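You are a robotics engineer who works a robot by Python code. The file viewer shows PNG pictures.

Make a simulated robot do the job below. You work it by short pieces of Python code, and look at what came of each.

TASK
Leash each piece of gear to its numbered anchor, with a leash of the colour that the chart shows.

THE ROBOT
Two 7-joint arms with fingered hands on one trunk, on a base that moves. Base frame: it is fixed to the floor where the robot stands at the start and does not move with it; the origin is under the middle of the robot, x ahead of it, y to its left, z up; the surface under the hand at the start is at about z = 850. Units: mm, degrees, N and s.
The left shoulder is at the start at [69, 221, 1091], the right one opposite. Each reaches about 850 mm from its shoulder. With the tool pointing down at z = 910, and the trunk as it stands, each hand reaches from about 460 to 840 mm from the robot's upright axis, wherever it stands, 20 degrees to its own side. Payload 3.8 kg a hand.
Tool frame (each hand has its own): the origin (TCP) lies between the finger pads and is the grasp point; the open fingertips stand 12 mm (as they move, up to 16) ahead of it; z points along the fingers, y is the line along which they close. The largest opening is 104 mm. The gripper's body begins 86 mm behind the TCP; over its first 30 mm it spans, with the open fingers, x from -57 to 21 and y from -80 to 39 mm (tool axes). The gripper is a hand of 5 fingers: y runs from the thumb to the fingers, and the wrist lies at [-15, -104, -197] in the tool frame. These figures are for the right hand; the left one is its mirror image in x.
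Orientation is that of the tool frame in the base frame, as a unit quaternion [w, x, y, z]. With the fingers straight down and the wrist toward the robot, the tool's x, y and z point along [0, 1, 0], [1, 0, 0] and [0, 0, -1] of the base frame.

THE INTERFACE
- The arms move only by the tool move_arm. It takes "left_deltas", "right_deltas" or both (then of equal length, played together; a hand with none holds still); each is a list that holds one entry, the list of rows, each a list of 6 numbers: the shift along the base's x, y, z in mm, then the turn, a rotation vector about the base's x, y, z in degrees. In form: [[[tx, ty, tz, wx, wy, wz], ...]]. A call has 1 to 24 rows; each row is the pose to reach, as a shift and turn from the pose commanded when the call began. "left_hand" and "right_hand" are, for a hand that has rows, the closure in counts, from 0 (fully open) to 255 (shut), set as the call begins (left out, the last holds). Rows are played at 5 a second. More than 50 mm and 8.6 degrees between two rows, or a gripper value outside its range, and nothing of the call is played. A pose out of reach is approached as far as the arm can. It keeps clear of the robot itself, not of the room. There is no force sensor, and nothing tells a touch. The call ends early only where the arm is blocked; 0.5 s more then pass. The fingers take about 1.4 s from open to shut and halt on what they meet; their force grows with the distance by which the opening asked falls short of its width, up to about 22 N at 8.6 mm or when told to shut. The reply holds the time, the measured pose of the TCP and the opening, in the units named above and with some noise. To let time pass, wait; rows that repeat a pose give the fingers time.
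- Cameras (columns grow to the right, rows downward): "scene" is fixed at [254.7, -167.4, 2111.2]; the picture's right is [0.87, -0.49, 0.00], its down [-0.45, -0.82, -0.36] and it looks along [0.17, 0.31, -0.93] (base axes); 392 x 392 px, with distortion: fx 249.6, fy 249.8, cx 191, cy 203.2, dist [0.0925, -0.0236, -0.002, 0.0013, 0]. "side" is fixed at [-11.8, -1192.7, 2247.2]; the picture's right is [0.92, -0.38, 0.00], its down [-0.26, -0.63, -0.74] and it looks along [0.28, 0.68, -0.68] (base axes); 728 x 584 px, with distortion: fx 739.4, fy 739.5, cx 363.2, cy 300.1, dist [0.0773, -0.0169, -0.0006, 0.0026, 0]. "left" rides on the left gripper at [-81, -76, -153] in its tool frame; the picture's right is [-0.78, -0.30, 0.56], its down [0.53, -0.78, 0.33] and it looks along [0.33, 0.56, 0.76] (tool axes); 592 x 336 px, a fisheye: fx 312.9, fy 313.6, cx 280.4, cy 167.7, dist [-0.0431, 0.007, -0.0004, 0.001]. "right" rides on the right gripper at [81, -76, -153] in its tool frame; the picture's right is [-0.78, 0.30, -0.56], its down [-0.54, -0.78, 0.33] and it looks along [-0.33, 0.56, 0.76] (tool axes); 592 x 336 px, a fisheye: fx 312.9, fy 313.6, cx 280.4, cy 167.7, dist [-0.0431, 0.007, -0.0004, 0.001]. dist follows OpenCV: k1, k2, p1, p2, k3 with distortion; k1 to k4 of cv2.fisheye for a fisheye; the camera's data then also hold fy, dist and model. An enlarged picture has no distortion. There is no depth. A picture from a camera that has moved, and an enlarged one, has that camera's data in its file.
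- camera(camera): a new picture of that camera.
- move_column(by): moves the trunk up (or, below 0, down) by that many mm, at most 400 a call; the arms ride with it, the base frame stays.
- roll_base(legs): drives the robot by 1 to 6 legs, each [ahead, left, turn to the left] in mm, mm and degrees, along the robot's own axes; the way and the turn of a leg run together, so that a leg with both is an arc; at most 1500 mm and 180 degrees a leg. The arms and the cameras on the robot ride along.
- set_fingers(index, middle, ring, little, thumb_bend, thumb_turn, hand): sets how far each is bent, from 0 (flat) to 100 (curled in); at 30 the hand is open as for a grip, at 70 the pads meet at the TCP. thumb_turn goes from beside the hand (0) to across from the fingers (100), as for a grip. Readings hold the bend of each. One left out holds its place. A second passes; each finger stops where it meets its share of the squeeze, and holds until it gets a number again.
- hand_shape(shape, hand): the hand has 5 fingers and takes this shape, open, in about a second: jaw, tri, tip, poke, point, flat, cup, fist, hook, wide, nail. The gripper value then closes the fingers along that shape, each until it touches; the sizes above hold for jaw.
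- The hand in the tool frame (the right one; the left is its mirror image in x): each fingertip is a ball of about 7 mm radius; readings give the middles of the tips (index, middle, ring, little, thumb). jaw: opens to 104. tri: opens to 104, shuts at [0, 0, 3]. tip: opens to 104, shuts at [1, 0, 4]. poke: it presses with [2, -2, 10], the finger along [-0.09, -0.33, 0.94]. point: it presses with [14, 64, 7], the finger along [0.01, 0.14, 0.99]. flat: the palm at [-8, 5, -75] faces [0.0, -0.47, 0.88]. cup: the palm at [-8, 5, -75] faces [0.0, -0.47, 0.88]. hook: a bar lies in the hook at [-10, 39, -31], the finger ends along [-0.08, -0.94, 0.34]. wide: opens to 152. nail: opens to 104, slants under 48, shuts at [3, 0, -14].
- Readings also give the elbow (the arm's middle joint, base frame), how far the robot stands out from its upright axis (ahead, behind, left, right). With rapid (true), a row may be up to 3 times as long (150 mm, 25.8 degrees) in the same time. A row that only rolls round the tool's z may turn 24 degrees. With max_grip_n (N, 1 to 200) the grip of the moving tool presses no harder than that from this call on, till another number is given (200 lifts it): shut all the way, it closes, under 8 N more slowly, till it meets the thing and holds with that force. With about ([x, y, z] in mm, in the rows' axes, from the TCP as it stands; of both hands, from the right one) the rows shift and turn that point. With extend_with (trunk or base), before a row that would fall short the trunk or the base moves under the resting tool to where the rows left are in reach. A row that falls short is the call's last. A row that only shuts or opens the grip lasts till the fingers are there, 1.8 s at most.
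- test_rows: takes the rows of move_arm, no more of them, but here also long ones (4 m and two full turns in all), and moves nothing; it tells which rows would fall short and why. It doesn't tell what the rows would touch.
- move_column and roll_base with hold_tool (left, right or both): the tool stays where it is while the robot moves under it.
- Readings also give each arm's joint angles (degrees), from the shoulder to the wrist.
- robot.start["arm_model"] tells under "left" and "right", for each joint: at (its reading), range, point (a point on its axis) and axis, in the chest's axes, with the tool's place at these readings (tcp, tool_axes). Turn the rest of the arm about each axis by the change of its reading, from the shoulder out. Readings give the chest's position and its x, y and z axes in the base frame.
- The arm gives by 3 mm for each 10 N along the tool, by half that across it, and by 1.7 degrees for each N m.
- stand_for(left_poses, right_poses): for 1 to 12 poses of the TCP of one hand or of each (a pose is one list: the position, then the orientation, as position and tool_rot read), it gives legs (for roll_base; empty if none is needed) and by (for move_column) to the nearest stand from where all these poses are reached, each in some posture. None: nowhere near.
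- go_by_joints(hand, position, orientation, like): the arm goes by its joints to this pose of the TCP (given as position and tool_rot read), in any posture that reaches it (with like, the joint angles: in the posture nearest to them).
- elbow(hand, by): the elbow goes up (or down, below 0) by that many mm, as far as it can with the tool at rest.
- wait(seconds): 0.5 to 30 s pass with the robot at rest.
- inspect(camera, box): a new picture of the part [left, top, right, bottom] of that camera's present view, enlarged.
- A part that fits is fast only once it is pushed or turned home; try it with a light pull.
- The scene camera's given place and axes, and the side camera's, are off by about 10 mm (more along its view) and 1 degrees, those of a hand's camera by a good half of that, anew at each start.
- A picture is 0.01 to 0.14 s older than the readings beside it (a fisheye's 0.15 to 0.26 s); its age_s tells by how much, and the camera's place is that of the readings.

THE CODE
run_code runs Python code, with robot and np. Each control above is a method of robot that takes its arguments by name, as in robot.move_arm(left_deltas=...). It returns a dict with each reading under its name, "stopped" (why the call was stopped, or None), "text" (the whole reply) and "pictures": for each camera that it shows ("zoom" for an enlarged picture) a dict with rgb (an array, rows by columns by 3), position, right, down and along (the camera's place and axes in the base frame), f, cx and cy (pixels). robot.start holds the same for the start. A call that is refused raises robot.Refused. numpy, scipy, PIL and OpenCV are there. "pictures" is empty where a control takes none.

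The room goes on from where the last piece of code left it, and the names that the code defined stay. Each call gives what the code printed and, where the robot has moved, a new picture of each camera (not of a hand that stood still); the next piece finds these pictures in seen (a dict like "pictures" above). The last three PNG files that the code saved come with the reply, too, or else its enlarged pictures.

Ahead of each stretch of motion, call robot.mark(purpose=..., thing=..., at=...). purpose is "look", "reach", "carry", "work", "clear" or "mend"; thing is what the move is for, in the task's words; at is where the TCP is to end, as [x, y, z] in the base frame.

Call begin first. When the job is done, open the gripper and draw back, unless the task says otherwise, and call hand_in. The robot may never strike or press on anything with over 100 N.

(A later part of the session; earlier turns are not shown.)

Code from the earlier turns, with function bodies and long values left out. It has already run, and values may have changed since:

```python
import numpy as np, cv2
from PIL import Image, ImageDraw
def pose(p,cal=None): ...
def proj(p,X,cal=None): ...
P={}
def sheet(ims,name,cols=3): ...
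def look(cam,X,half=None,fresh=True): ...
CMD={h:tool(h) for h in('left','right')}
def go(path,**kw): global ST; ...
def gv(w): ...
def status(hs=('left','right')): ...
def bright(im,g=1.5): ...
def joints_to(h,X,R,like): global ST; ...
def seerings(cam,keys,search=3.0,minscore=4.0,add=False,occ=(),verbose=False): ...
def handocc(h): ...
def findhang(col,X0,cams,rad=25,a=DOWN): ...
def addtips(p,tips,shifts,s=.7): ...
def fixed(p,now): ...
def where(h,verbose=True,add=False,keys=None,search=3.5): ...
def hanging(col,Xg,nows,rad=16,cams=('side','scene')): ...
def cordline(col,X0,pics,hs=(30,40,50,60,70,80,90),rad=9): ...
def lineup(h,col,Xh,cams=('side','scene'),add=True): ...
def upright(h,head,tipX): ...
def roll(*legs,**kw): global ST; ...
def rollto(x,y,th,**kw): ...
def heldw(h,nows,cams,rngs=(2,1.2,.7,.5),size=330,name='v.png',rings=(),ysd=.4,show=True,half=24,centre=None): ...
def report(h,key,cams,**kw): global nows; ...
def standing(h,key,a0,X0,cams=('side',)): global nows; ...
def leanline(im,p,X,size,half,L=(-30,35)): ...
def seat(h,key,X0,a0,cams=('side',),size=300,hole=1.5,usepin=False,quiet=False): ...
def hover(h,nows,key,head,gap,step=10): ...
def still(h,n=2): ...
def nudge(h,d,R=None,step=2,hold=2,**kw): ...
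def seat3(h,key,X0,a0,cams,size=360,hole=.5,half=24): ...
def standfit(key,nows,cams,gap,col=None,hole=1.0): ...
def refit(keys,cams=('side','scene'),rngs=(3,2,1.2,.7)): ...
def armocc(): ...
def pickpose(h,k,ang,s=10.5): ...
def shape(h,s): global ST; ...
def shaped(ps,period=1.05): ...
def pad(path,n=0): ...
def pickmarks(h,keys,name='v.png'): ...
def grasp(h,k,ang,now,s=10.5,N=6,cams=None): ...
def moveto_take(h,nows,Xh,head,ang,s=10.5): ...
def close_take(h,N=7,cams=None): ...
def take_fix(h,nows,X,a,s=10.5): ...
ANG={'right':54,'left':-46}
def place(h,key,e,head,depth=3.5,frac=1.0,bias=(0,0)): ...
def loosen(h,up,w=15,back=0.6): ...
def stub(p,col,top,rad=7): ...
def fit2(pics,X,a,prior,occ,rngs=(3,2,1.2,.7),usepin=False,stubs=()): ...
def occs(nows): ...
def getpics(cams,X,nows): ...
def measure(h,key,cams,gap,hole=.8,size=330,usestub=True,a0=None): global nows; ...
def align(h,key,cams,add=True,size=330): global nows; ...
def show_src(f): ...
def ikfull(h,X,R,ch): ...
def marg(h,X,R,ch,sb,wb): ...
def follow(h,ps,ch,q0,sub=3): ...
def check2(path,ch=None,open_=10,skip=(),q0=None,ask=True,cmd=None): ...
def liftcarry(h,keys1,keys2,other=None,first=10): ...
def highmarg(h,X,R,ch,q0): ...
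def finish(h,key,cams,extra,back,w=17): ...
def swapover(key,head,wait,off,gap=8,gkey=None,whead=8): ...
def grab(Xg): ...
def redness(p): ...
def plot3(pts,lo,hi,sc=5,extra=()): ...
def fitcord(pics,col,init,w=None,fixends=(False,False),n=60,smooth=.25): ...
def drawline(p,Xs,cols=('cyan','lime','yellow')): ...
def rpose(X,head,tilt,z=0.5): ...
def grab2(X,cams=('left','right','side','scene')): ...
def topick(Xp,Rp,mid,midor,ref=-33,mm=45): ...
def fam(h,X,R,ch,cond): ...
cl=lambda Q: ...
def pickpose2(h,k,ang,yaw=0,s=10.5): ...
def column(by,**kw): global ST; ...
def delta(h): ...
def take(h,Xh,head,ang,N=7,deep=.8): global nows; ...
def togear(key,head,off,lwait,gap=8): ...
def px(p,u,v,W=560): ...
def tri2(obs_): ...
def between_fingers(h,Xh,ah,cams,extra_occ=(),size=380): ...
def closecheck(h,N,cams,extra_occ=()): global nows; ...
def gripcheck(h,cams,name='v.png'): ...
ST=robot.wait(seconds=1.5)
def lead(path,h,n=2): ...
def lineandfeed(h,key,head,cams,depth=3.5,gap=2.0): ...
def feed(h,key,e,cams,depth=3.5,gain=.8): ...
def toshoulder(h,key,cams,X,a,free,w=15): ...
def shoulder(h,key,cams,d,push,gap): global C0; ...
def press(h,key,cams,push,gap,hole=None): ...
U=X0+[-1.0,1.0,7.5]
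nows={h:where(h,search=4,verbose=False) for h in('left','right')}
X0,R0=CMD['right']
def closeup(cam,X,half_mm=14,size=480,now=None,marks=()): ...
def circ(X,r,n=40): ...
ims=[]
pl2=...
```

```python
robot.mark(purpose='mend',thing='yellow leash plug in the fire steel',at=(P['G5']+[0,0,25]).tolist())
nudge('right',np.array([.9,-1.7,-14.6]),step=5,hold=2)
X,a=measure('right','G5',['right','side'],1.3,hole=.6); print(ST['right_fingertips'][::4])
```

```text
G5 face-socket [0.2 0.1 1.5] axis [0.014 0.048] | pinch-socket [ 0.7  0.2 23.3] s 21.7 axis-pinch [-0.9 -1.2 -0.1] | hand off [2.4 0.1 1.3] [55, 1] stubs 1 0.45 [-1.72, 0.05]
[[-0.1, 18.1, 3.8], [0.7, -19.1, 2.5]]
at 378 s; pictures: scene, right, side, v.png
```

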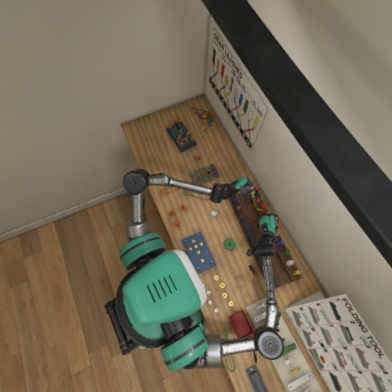

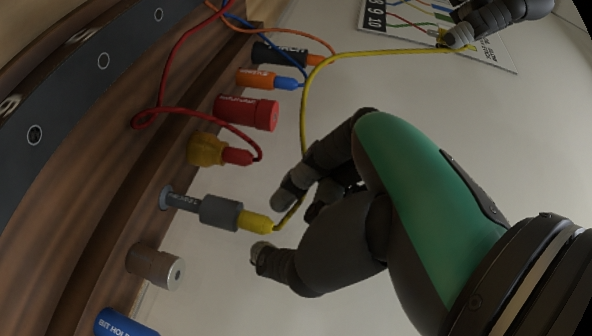

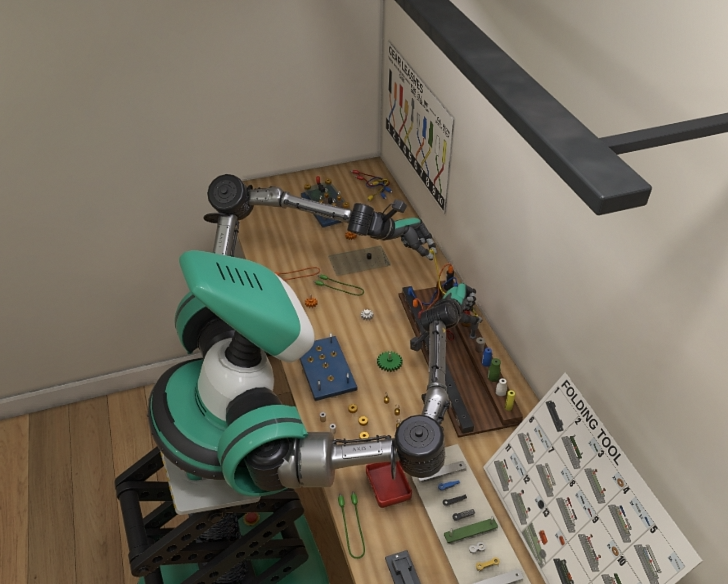

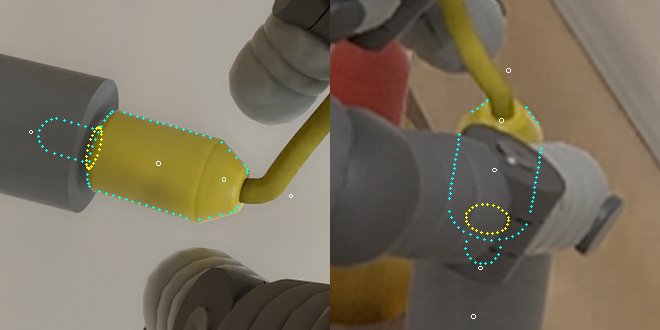

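```python
robot.mark(purpose='work',thing='yellow leash plug into the fire steel',at=(P['G5']+[0,0,24]).tolist())
X,a=shoulder('right','G5',['right','side'],[0,0,0],[.9,-1.2,-7.5],.7)
```

```text
[[1.9, 10.0, 3.9], [-1.5, -7.9, 3.2]] 5.0
G5 face-socket [0.7 0.  0.4] axis [ 0.047 -0.069] | pinch-socket [ 0.8 -0.3 21.4] s 21.0 axis-pinch [-1.1  1.7 -0.2] | hand off [1.6 0.8 7. ] [49, 1] stubs 0 0.45 [-1.37, 0.04]
[[0.8, 10.4, 4.7], [-3.0, -7.1, 2.3]] 4.9 [ 0.9 -1.2 -7.5]
at 381 s; pictures: scene, right, side, v.png
```

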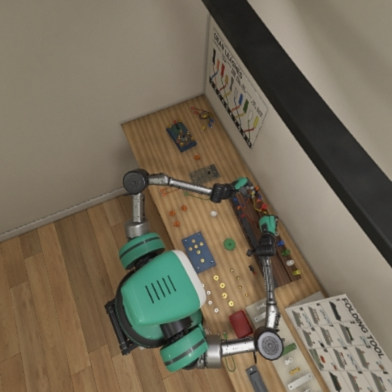

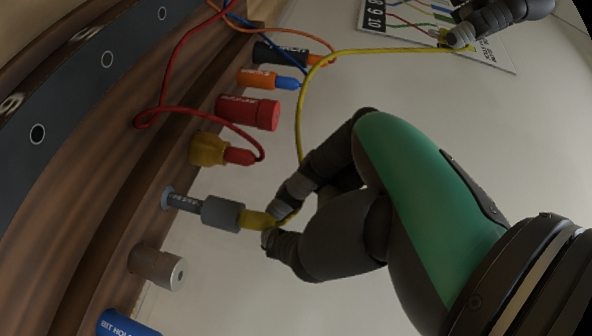

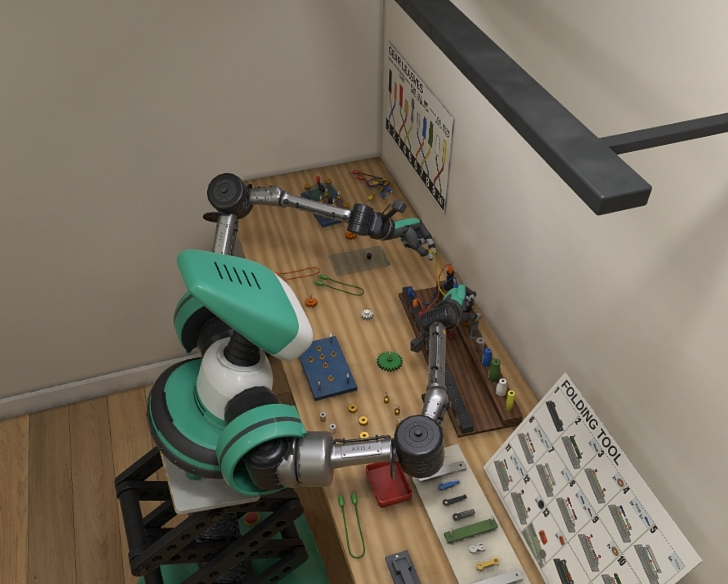

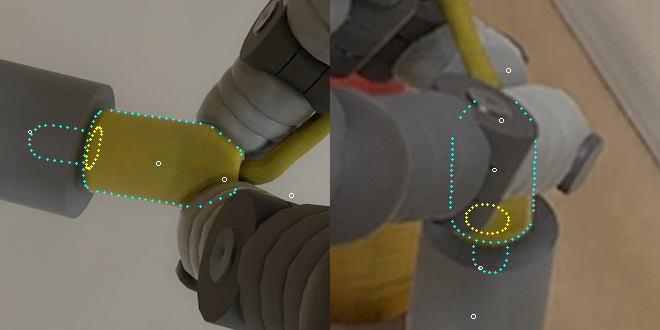

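```python
nudge('right',np.array([1.0,-1.8,-2.0]),step=1.2,hold=2)
X,a=measure('right','G5',['right','side'],.4,hole=1.6); print(ST['right_fingertips'][::4])
X,a=finish('right','G5',['right','side'],0,np.array([-1.8,2.0,9.0]),w=19)
sheet([Image.open('v.png').crop((0,0,330,330)).resize((480,480)),closeup('right',P['G5']+[0,0,2],now=nows['right'],marks=[(circ(P['G5'],10),'cyan'),(circ(P['G5'],6),'red')])],'v.png',2)
```

```text
G5 face-socket [ 0.5 -0.6  0.3] axis [ 0.054 -0.053] | pinch-socket [ 0.9 -1.3 21. ] s 20.7 axis-pinch [-1.4  1.7 -0.2] | hand off [0.7 1.6 8.6] [48, 2] stubs 1 0.44 [-1.06, 0.03]
[[0.8, 10.4, 4.7], [-3.0, -7.1, 2.3]]
G5 face-socket [-0.1 -0.4  0.6] axis [ 0.047 -0.042] | pinch-socket [ 0.9 -0.4 22.1] s 21.5 axis-pinch [-2.   1.  -0.1] | hand off [2.5 0.5 0.7] [55, 1] stubs 1 0.42 [-1.37, 0.03]
at 385 s; pictures: scene, right, side, v.png
```

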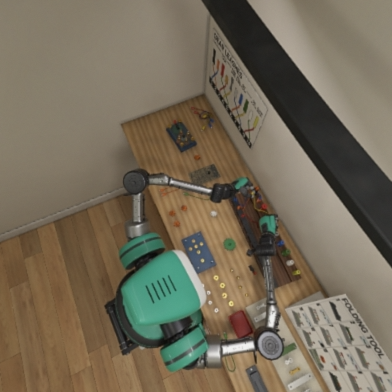

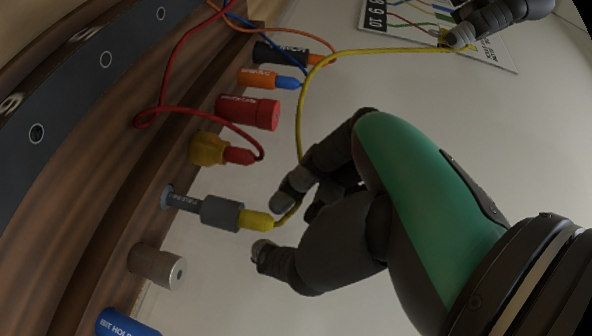

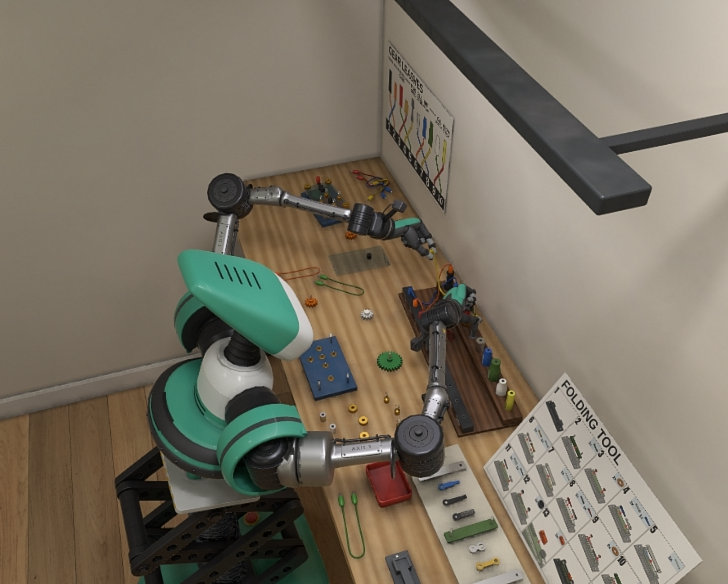

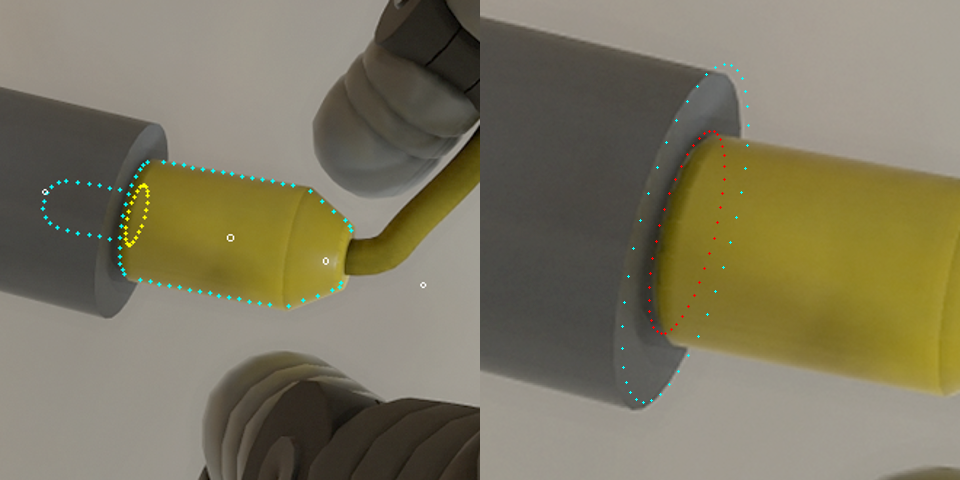

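```python
HEAD=-32
path=swapover('A4',HEAD,[590,-182,1000],[1.5,2.2,1.2],gkey='G5',gap=7)
robot.mark(purpose='carry',thing='yellow leash plug to anchor 4',at=path['left'][-1][0].tolist())
go(path); status()
ANG['left']=-45
e=align('left','A4',['left','side','right']); print(delta('left'))
```

```text
right 17 rows; margin 13 at 8 err 0.0 step 13 end q [118, 68, -80, 131, 88, -42, -47] elbow [292.0, -582.0, 1050.0] clear ((49.0, 'pG4', 'indexm'), 0) body 111
left 17 rows; margin 8 at 10 err 0.0 step 8 end q [-53, 137, 73, 123, 45, -86, 160] elbow [387.0, 298.0, 1093.0] clear ((12.7, 'pA3', 'midPIP'), 14) body 122
between arms ((86.0, 'wrist', 'indexPIP'), 14)
robot: every row is in reach
left cmd [670.4  -1.1 907.7] read off [1.4 1.4 0.8] [-0.1  0.2 -0.5] cam off [ 1.   2.  -0.1] [-0.1  0.3 -0.6] w 6.0 q [-44, 139, 64, 122, 50, -80, 163] elbow [379, 291, 1127]
right cmd [ 590. -182. 1000.] read off [ 1.8 -1.   1.2] [ 0.   0.2 -0.3] cam off [1.9 0.3 1.5] [ 0.1  0.3 -0.2] w 17.9 q [118, 68, -79, 131, 88, -43, -46] elbow [294, -580, 1048]
left located: off command [1.3 1.7 1.3] [-0.07  0.18 -0.51] | camera place moved by [ 0.33 -0.25  1.31  0.01 -0.09  0.09] | marks 5 [0.06 0.07 0.03 0.01 0.05]
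left plug s 9.6 axis at [2.1 2.  1.2] angle -46.9 skew -2.3 [24, 13, 18] 0.79 [-2.64, 0.0] | tip-socket [-0.93 -0.64  7.8 ] [-0.059 -0.034]
-2.9
at 388 s; pictures: scene, right, left, side, v.png
```

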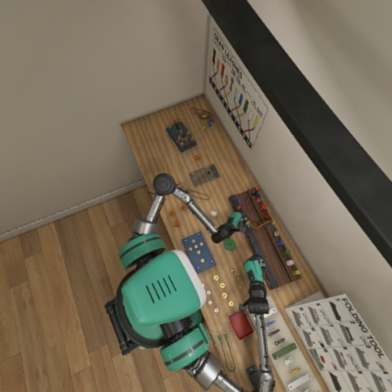

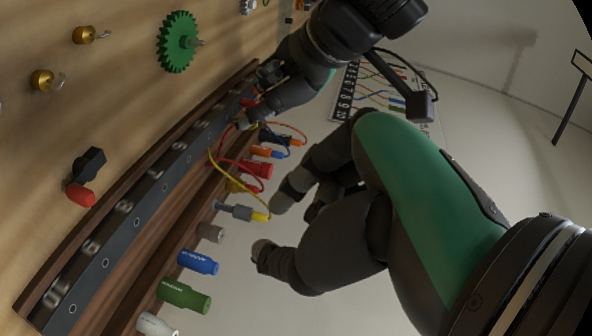

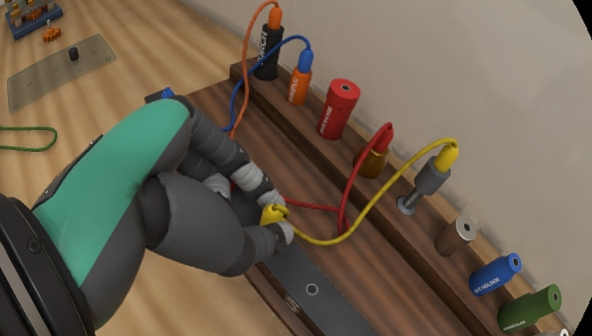

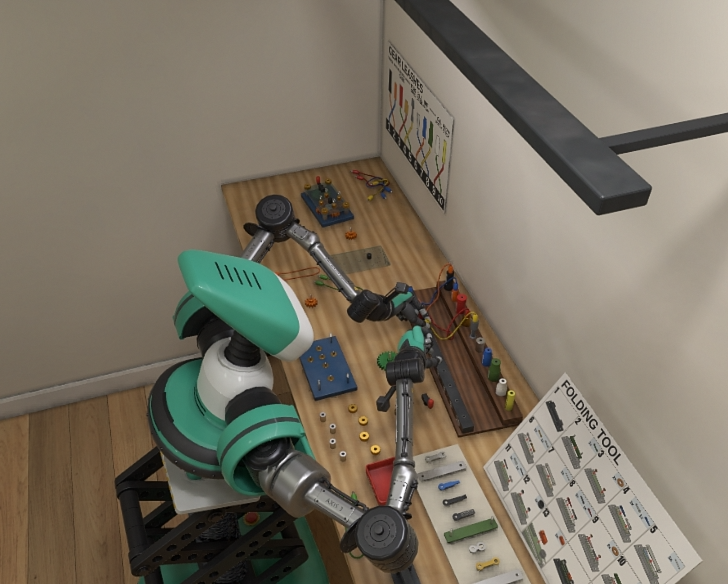

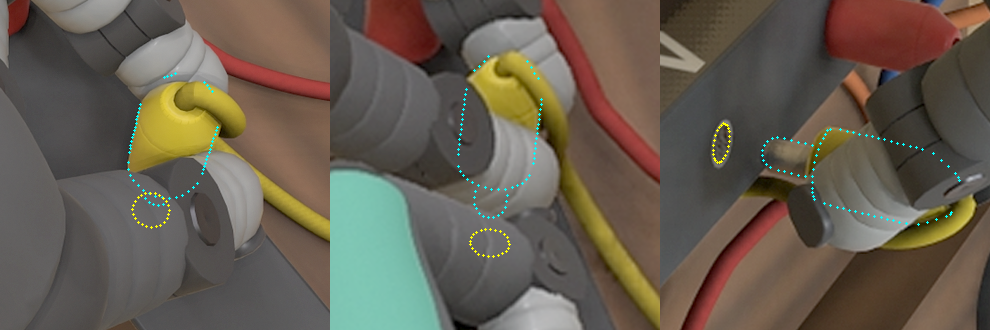

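```python
hover('left',nows,'A4',HEAD,2.8)
e=align('left','A4',['left','side','right']); status(['left'])
```

```text
left located: off command [0.9 1.5 1.4] [-0.26  0.22 -0.4 ] | camera place moved by [ 0.97 -0.58 -0.37 -0.01  0.    0.12] | marks 6 [0.06 0.02 0.03 0.06 0.03 0.08]
left plug s 9.7 axis at [2.2 1.9 1.1] angle -45.4 skew -1.2 [24, 15, 19] 0.74 [-3.13, -0.01] | tip-socket [ 0.06 -0.26  2.77] [ 0.031 -0.002]
left cmd [669.9  -1.2 902.6] read off [0.7 1.2 0.9] [-0.3  0.2 -0.5] cam off [-0.1  2.1  1.7] [-0.2  0.2 -0.5] w 6.0 q [-48, 137, 66, 125, 42, -81, 162] elbow [380, 300, 1105]
at 390 s; pictures: scene, left, side, v.png
```

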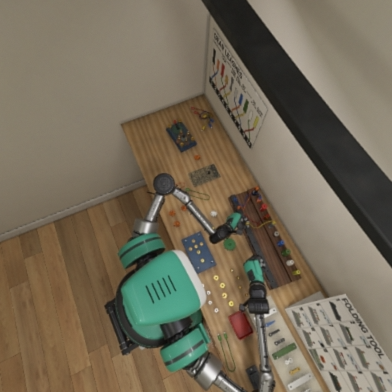

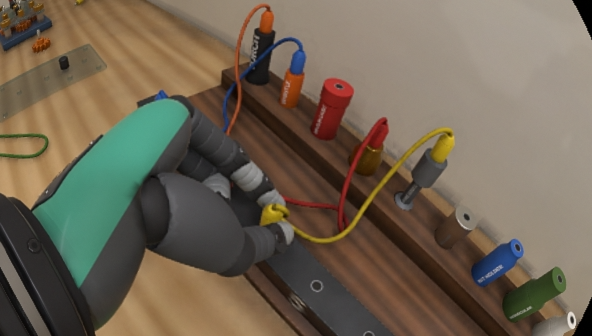

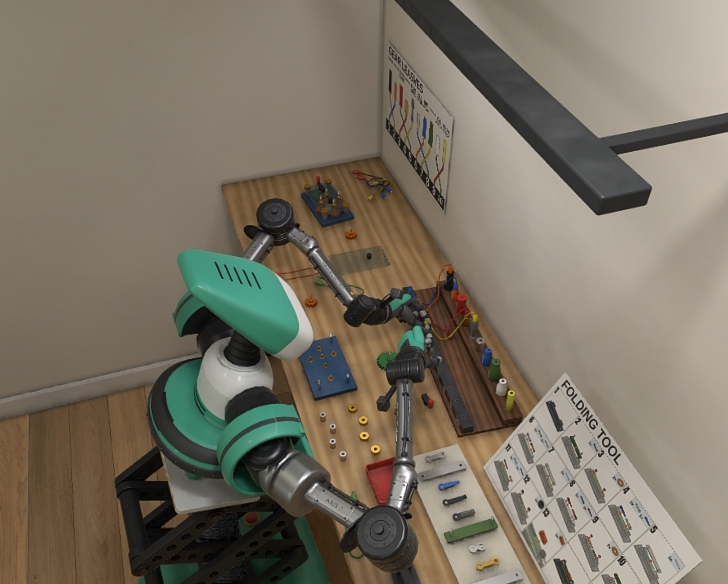

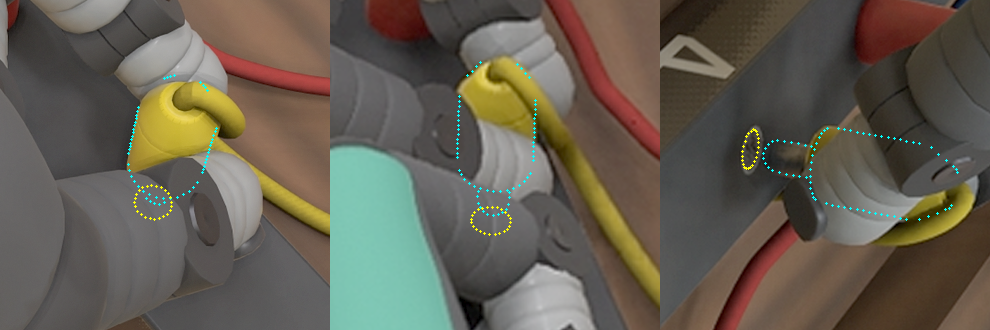

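```python
X,a=feed('left','A4',e,['left','side','right'],depth=4.2); Image.open('v.png').save('v1.png')
if X[2]-P['A4'][2]<8.3 and np.linalg.norm((X-P['A4'])[:2])<1.2: X,a=toshoulder('left','A4',['left','side','right'],X,a,[1.2,1.6,.4])
```

```text
A4 face-socket [0.3 0.9 8.4] axis [0.058 0.017] | pinch-socket [ 1.4 -1.8 16.5] s 8.0 axis-pinch [-1.6  2.5 -0.1] | hand off [1.  2.4 2.3] [29, 18, 8] stubs 0 0.79 [-6.15, 0.02]
at 391 s; pictures: scene, left, side, v.png, v1.png
```

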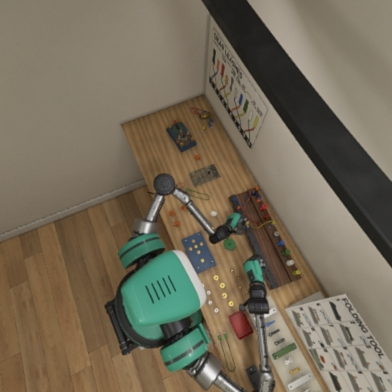

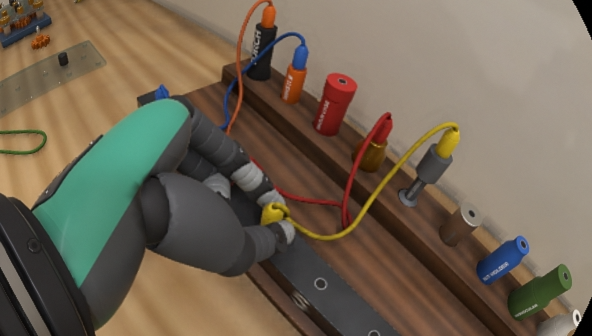

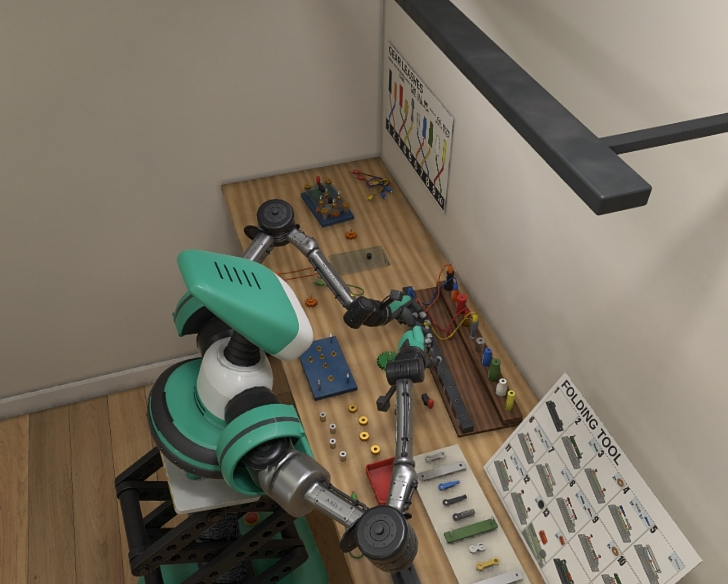

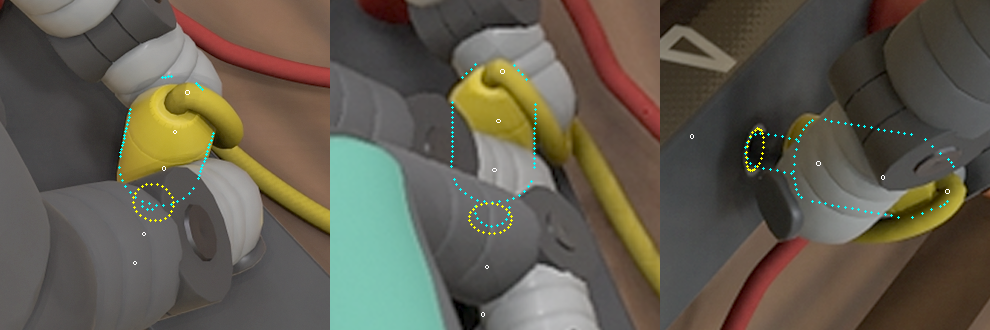

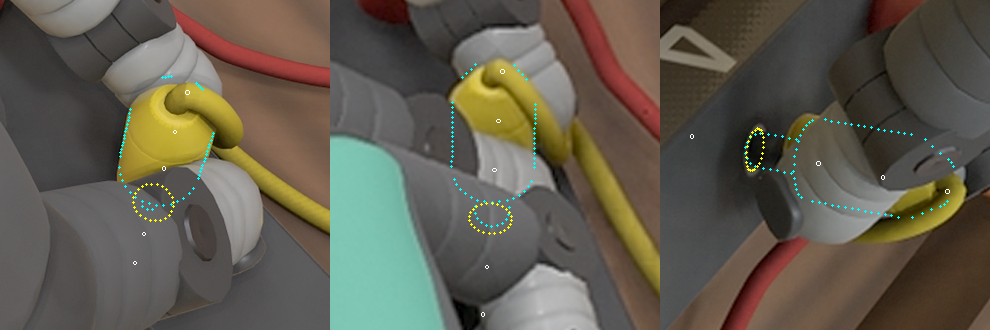

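```python
X,a=toshoulder('left','A4',['left','side','right'],P['A4']+[0,0,7.2],a,[1.2,1.6,.4])
```

```text
up [-1.7  2.6 13.8]
A4 face-socket [-0.1  1.   6.3] axis [ 0.041 -0.057] | pinch-socket [-0.4 -0.  30. ] s 23.6 axis-pinch [-0.7  2.4 -0.2] | hand off [0.8 1.6 1.2] [13, 4, 33] stubs 0 0.61 [0.6, -0.0]
at 394 s; pictures: scene, left, side, v.png
```

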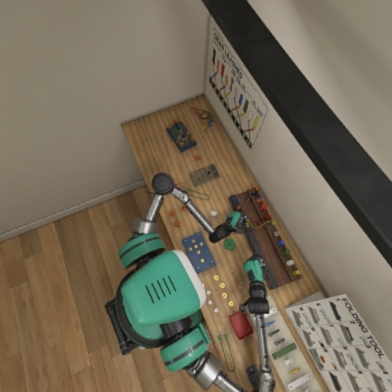

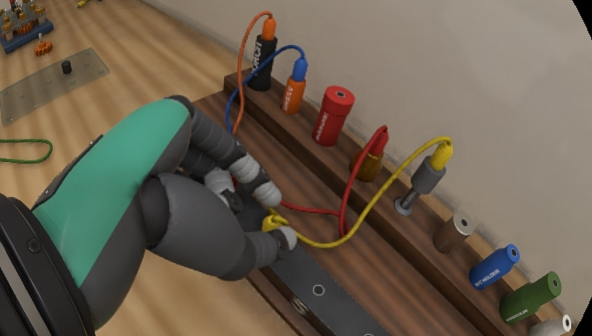

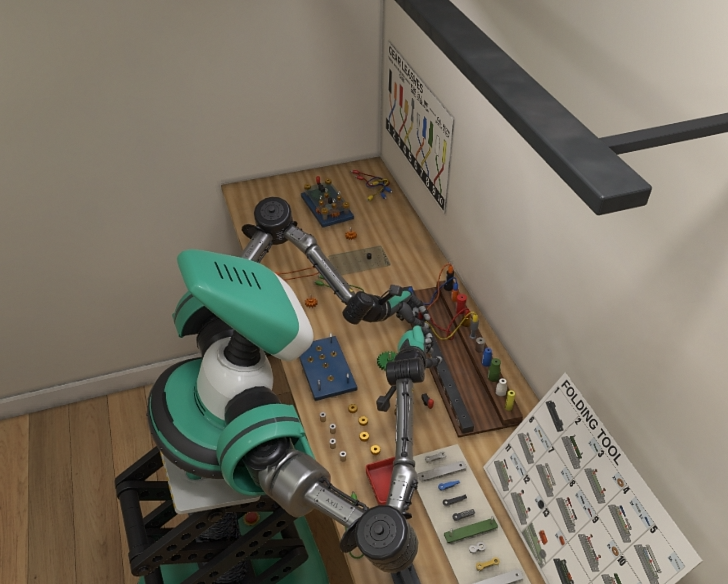

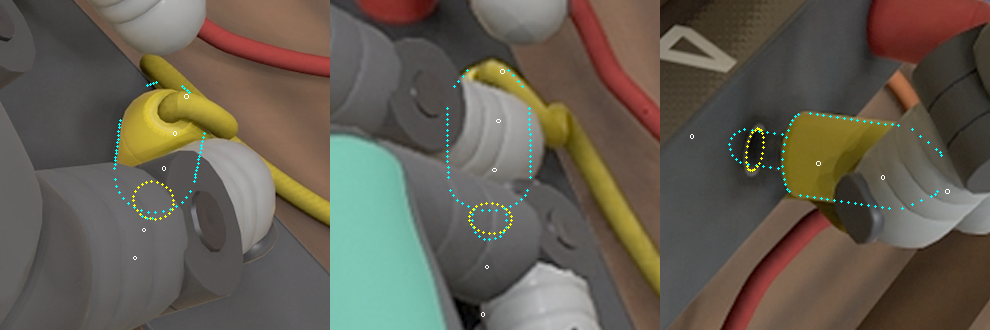

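```python
X0=P['A4']+[4,2,10]
ims=[closeup(c,X0,half_mm=28,now=nows.get(c),marks=[(circ(P['A4'],6),'red')]) for c in('left','right','side','scene')]
sheet(ims,'v.png',2)
```

```text
at 394 s; pictures: v.png
```

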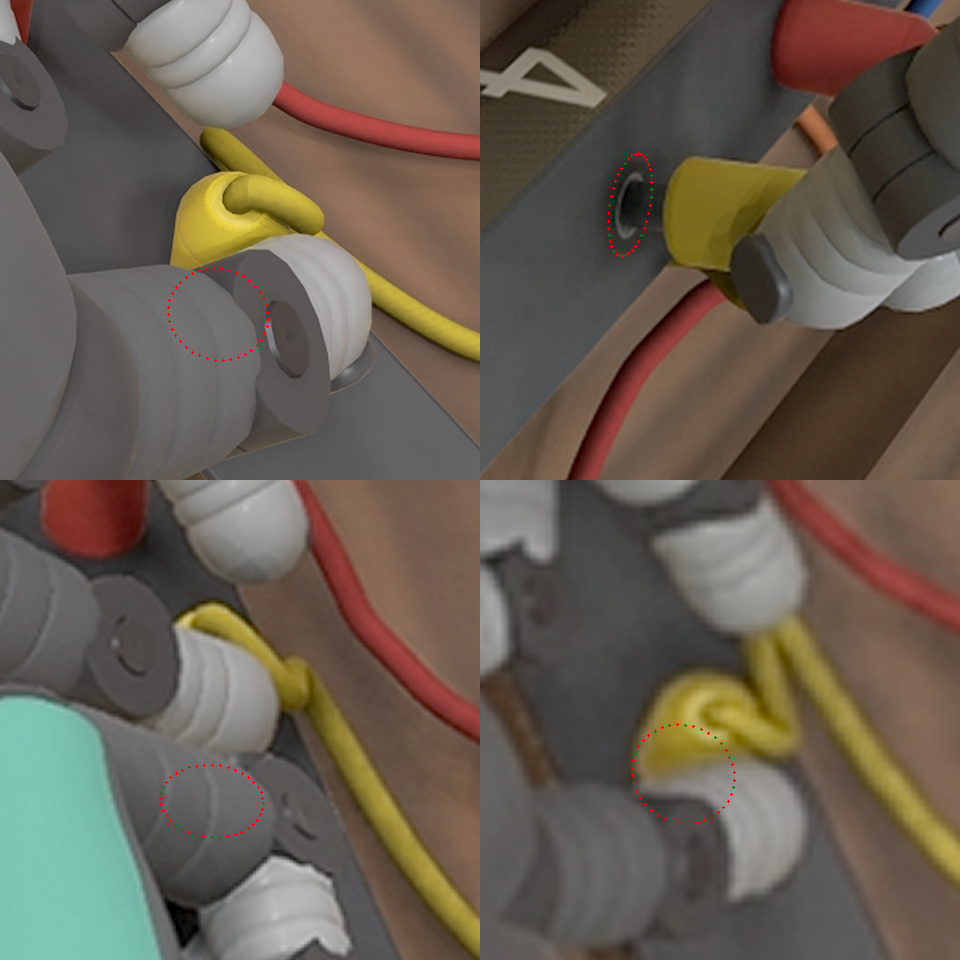

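```python
X,a=shoulder('left','A4',['left','side','right'],[-.3,1.5,-1.3],[.5,-.7,-7.5],3.5)
```

```text
[[-1.6, 7.8, 3.5], [-0.9, -7.9, 2.9]] 1.2
A4 face-socket [-1.   1.   6.6] axis [ 0.074 -0.084] | pinch-socket [ 1.   1.1 27.2] s 20.3 axis-pinch [-3.5  1.6 -0.4] | hand off [2.  1.8 7.2] [2, 0, 36] stubs 0 0.54 [-0.08, -0.0]
[[-1.6, 7.8, 3.5], [-2.1, -7.2, 3.3]] 1.3 [ 0.5 -0.7 -7.5]
at 397 s; pictures: scene, left, side, v.png
```

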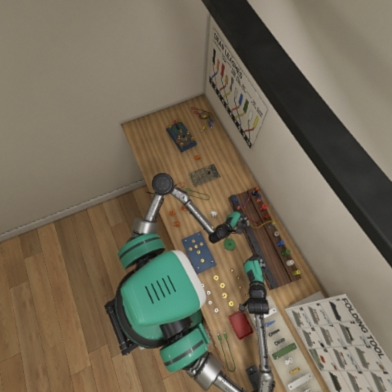

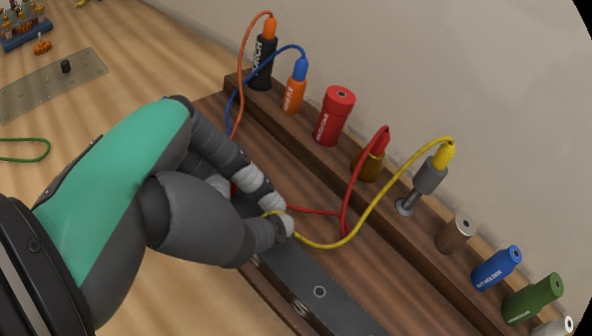

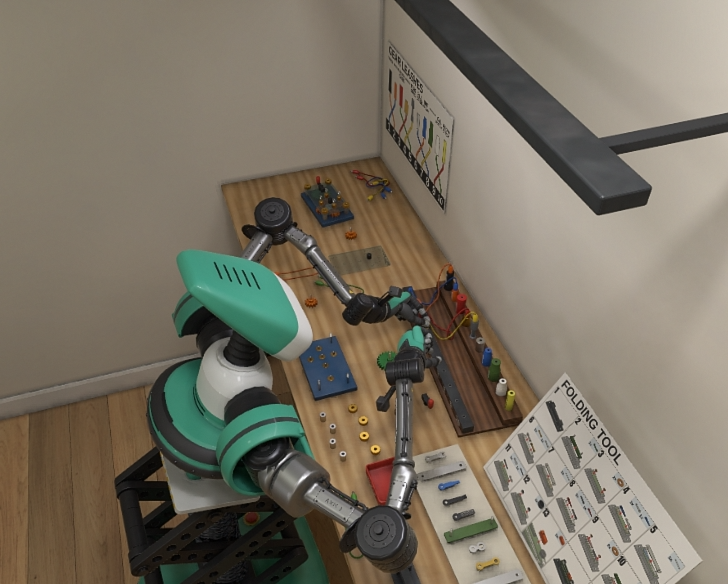

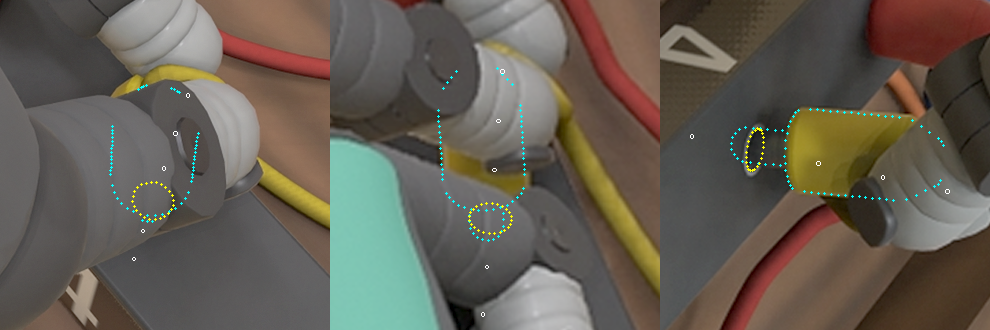

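```python
nudge('left',np.array([2.6,-2.4,2.8]),step=1.3,hold=2)
X,a=measure('left','A4',['left','side','right'],6.3); print(ST['left_fingertips'][::4])
```

```text
A4 face-socket [-0.3  0.5  6.5] axis [ 0.012 -0.047] | pinch-socket [ 3.5 -0.5 27.5] s 20.9 axis-pinch [-4.   2.  -0.1] | hand off [1.9 2.7 4.7] [2, 0, 38] stubs 0 0.5 [-0.07, -0.02]
[[-1.2, 6.5, 3.7], [-1.2, -6.9, 3.2]]
at 398 s; pictures: scene, side, v.png
```

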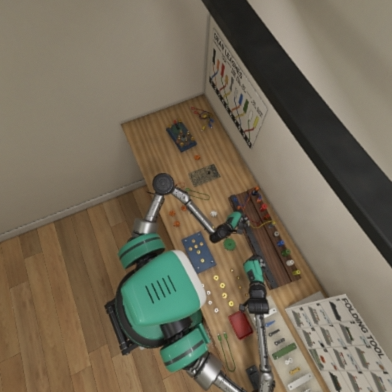

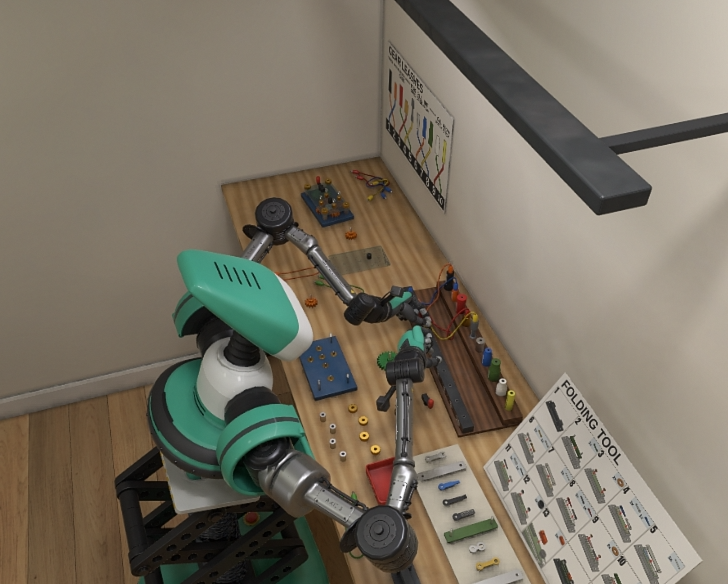

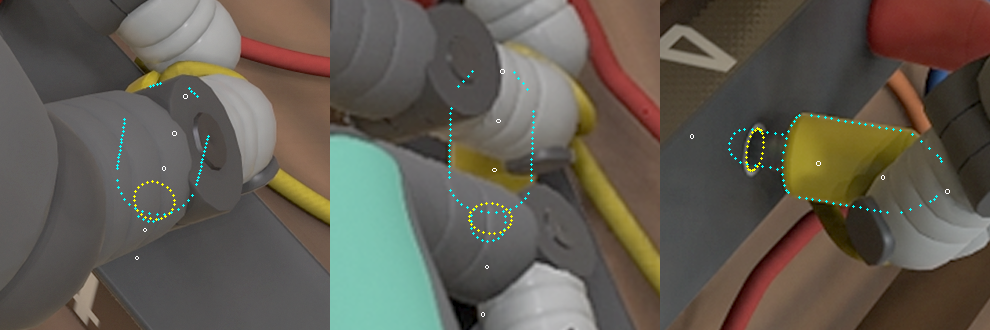

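```python
robot.mark(purpose='mend',thing='yellow leash plug in anchor 4',at=(P['A4']+[0,0,31]).tolist())
X0,R0=CMD['left']; U=X0+[0,0,4.3]
go({'left':[(X0+[0,0,2.5],R0),(U,R0),(U,R0)]+[(U+np.array([-3.3,2.4,0])*t,R0) for t in(.4,.9,1,1,1)]},left_hand=gv(14),max_grip_n=6)
X,a=measure('left','A4',['left','side','right'],6.5); print(ST['left_fingertips'][::4])
```

```text
A4 face-socket [0.5 1.5 5.9] axis [ 0.015 -0.096] | pinch-socket [ 0.5  1.6 28.5] s 22.5 axis-pinch [-0.3  2.  -0.2] | hand off [2.2 2.4 1.4] [18, 6, 31] stubs 0 0.62 [-1.33, -0.01]
[[-0.7, 14.4, 3.4], [0.3, -14.8, 3.0]]
at 400 s; pictures: scene, left, side, v.png
```

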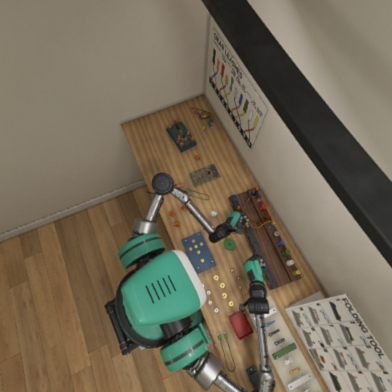

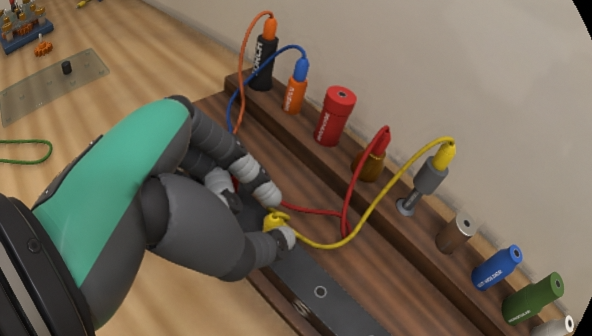

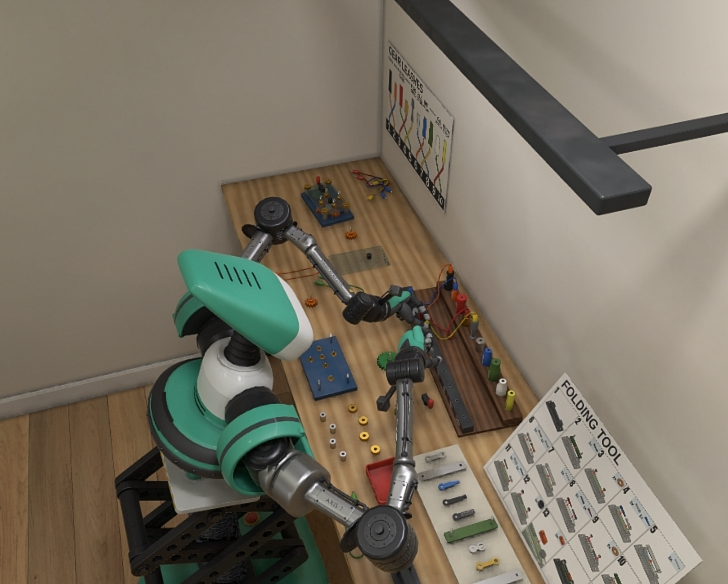

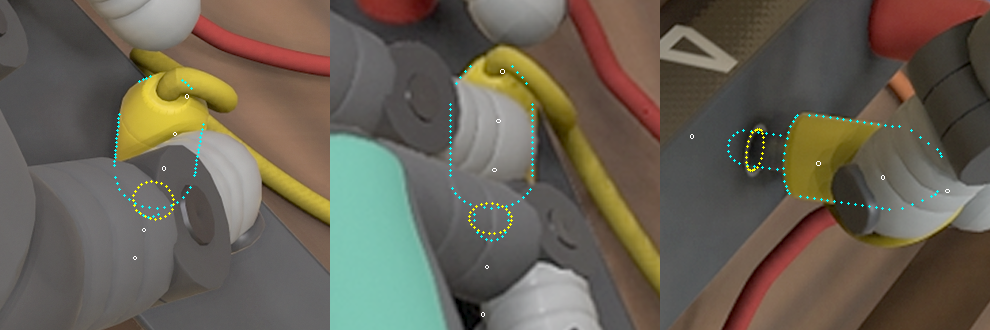

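```python
robot.mark(purpose='work',thing='yellow leash plug into anchor 4',at=(P['A4']+[0,0,25]).tolist())
X,a=shoulder('left','A4',['left','side','right'],[-1.1,.7,-.3],[.4,-2.3,-3.0],6.0)
```

```text
[[-2.2, 8.8, 4.5], [-0.9, -8.7, 2.0]] 6.7
A4 face-socket [ 0.  -0.8  6.2] axis [-0.011  0.058] | pinch-socket [-1.1 -0.9 27.2] s 21.0 axis-pinch [ 1.4 -1.1 -0.1] | hand off [1.3 1.5 3.4] [6, 11, 35] stubs 0 0.67 [0.87, 0.07]
[[-2.2, 8.8, 4.5], [-0.9, -8.7, 2.0]] 6.8 [ 0.4 -2.3 -3. ]
at 403 s; pictures: scene, left, side, v.png
```

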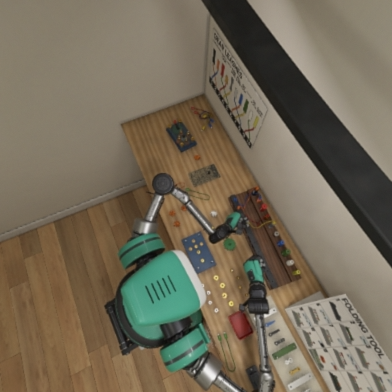

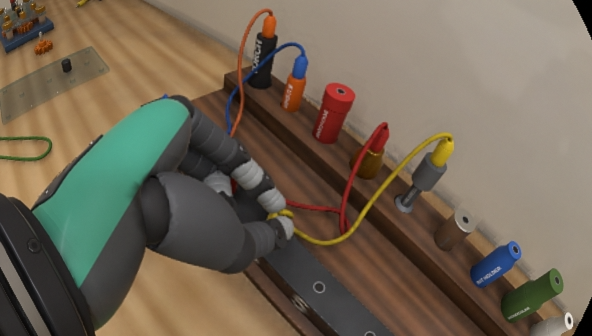

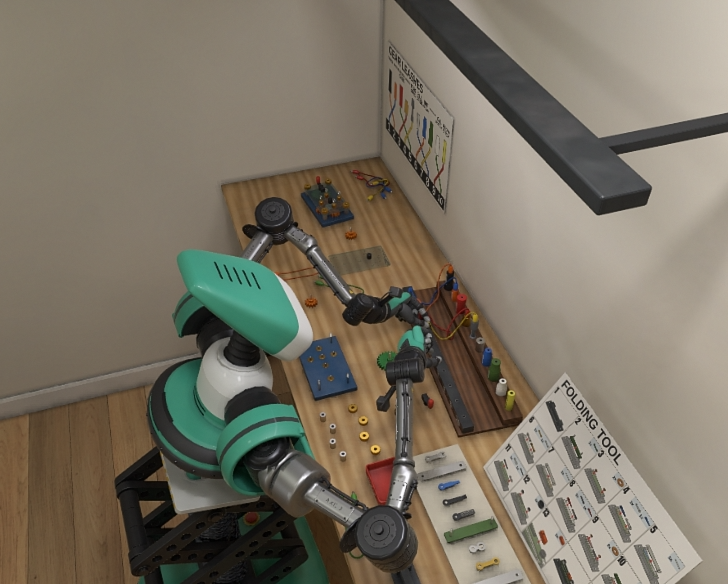

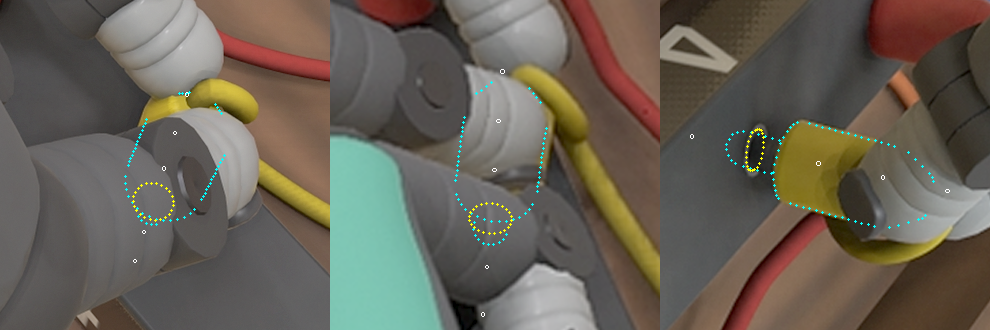

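```python
nudge('left',np.array([-.5,1.5,-1.0]),step=2,hold=0)
X,a=press('left','A4',['left','side','right'],[-.4,.3,-6.5],3.0)
```

```text
A4 face-socket [-0.4 -0.2  1.6] axis [ 0.017 -0.01 ] | pinch-socket [-2.1  1.7 21.8] s 20.2 axis-pinch [ 1.4 -1.7  0. ] | hand off [1.2 2.3 5.5] [5, 8, 34] stubs 0 0.57 [0.55, 0.03]
[[-2.2, 8.8, 4.5], [-1.4, -8.8, 2.0]] 7.0 [ -0.5  -0.5 -10.5]
at 405 s; pictures: scene, left, side, v.png
```

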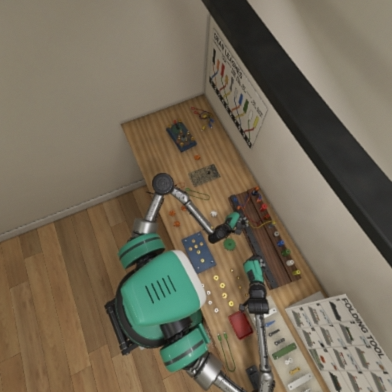

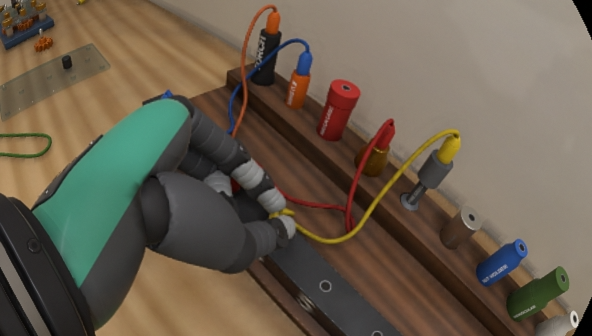

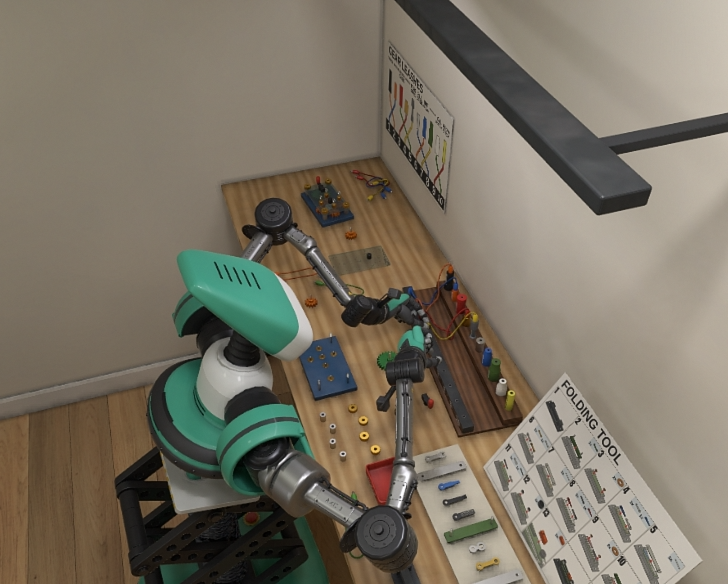

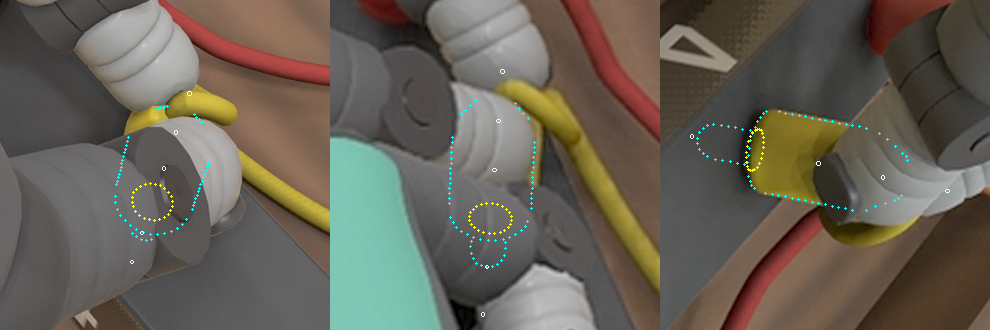

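```python
X,a=press('left','A4',['left','side','right'],[.2,0,-3.8],.3)
if X[2]-P['A4'][2]<.8: X,a=finish('left','A4',['left','side','right'],0,np.array([.8,-.6,7.5]),w=17)
```

```text
A4 face-socket [ 0.2 -0.1  0.4] axis [ 0.04  -0.017] | pinch-socket [-1.6  1.5 20.4] s 20.0 axis-pinch [ 1.  -1.3  0.1] | hand off [1.4 2.1 7.8] [1, 7, 33] stubs 0 0.5 [-0.52, 0.0]
[[-2.5, 9.4, 3.6], [-1.4, -9.1, 3.0]] 7.3 [ -0.3  -0.5 -14.3]
A4 face-socket [-0.9 -0.3  1.4] axis [0.02  0.008] | pinch-socket [-0.3  0.6 19.4] s 18.0 axis-pinch [-1.  -1.1 -0. ] | hand off [ 2.   1.8 -0.6] [29, 6, 12] stubs 0 0.7 [-2.1, 0.04]
at 408 s; pictures: scene, left, side, v.png
```

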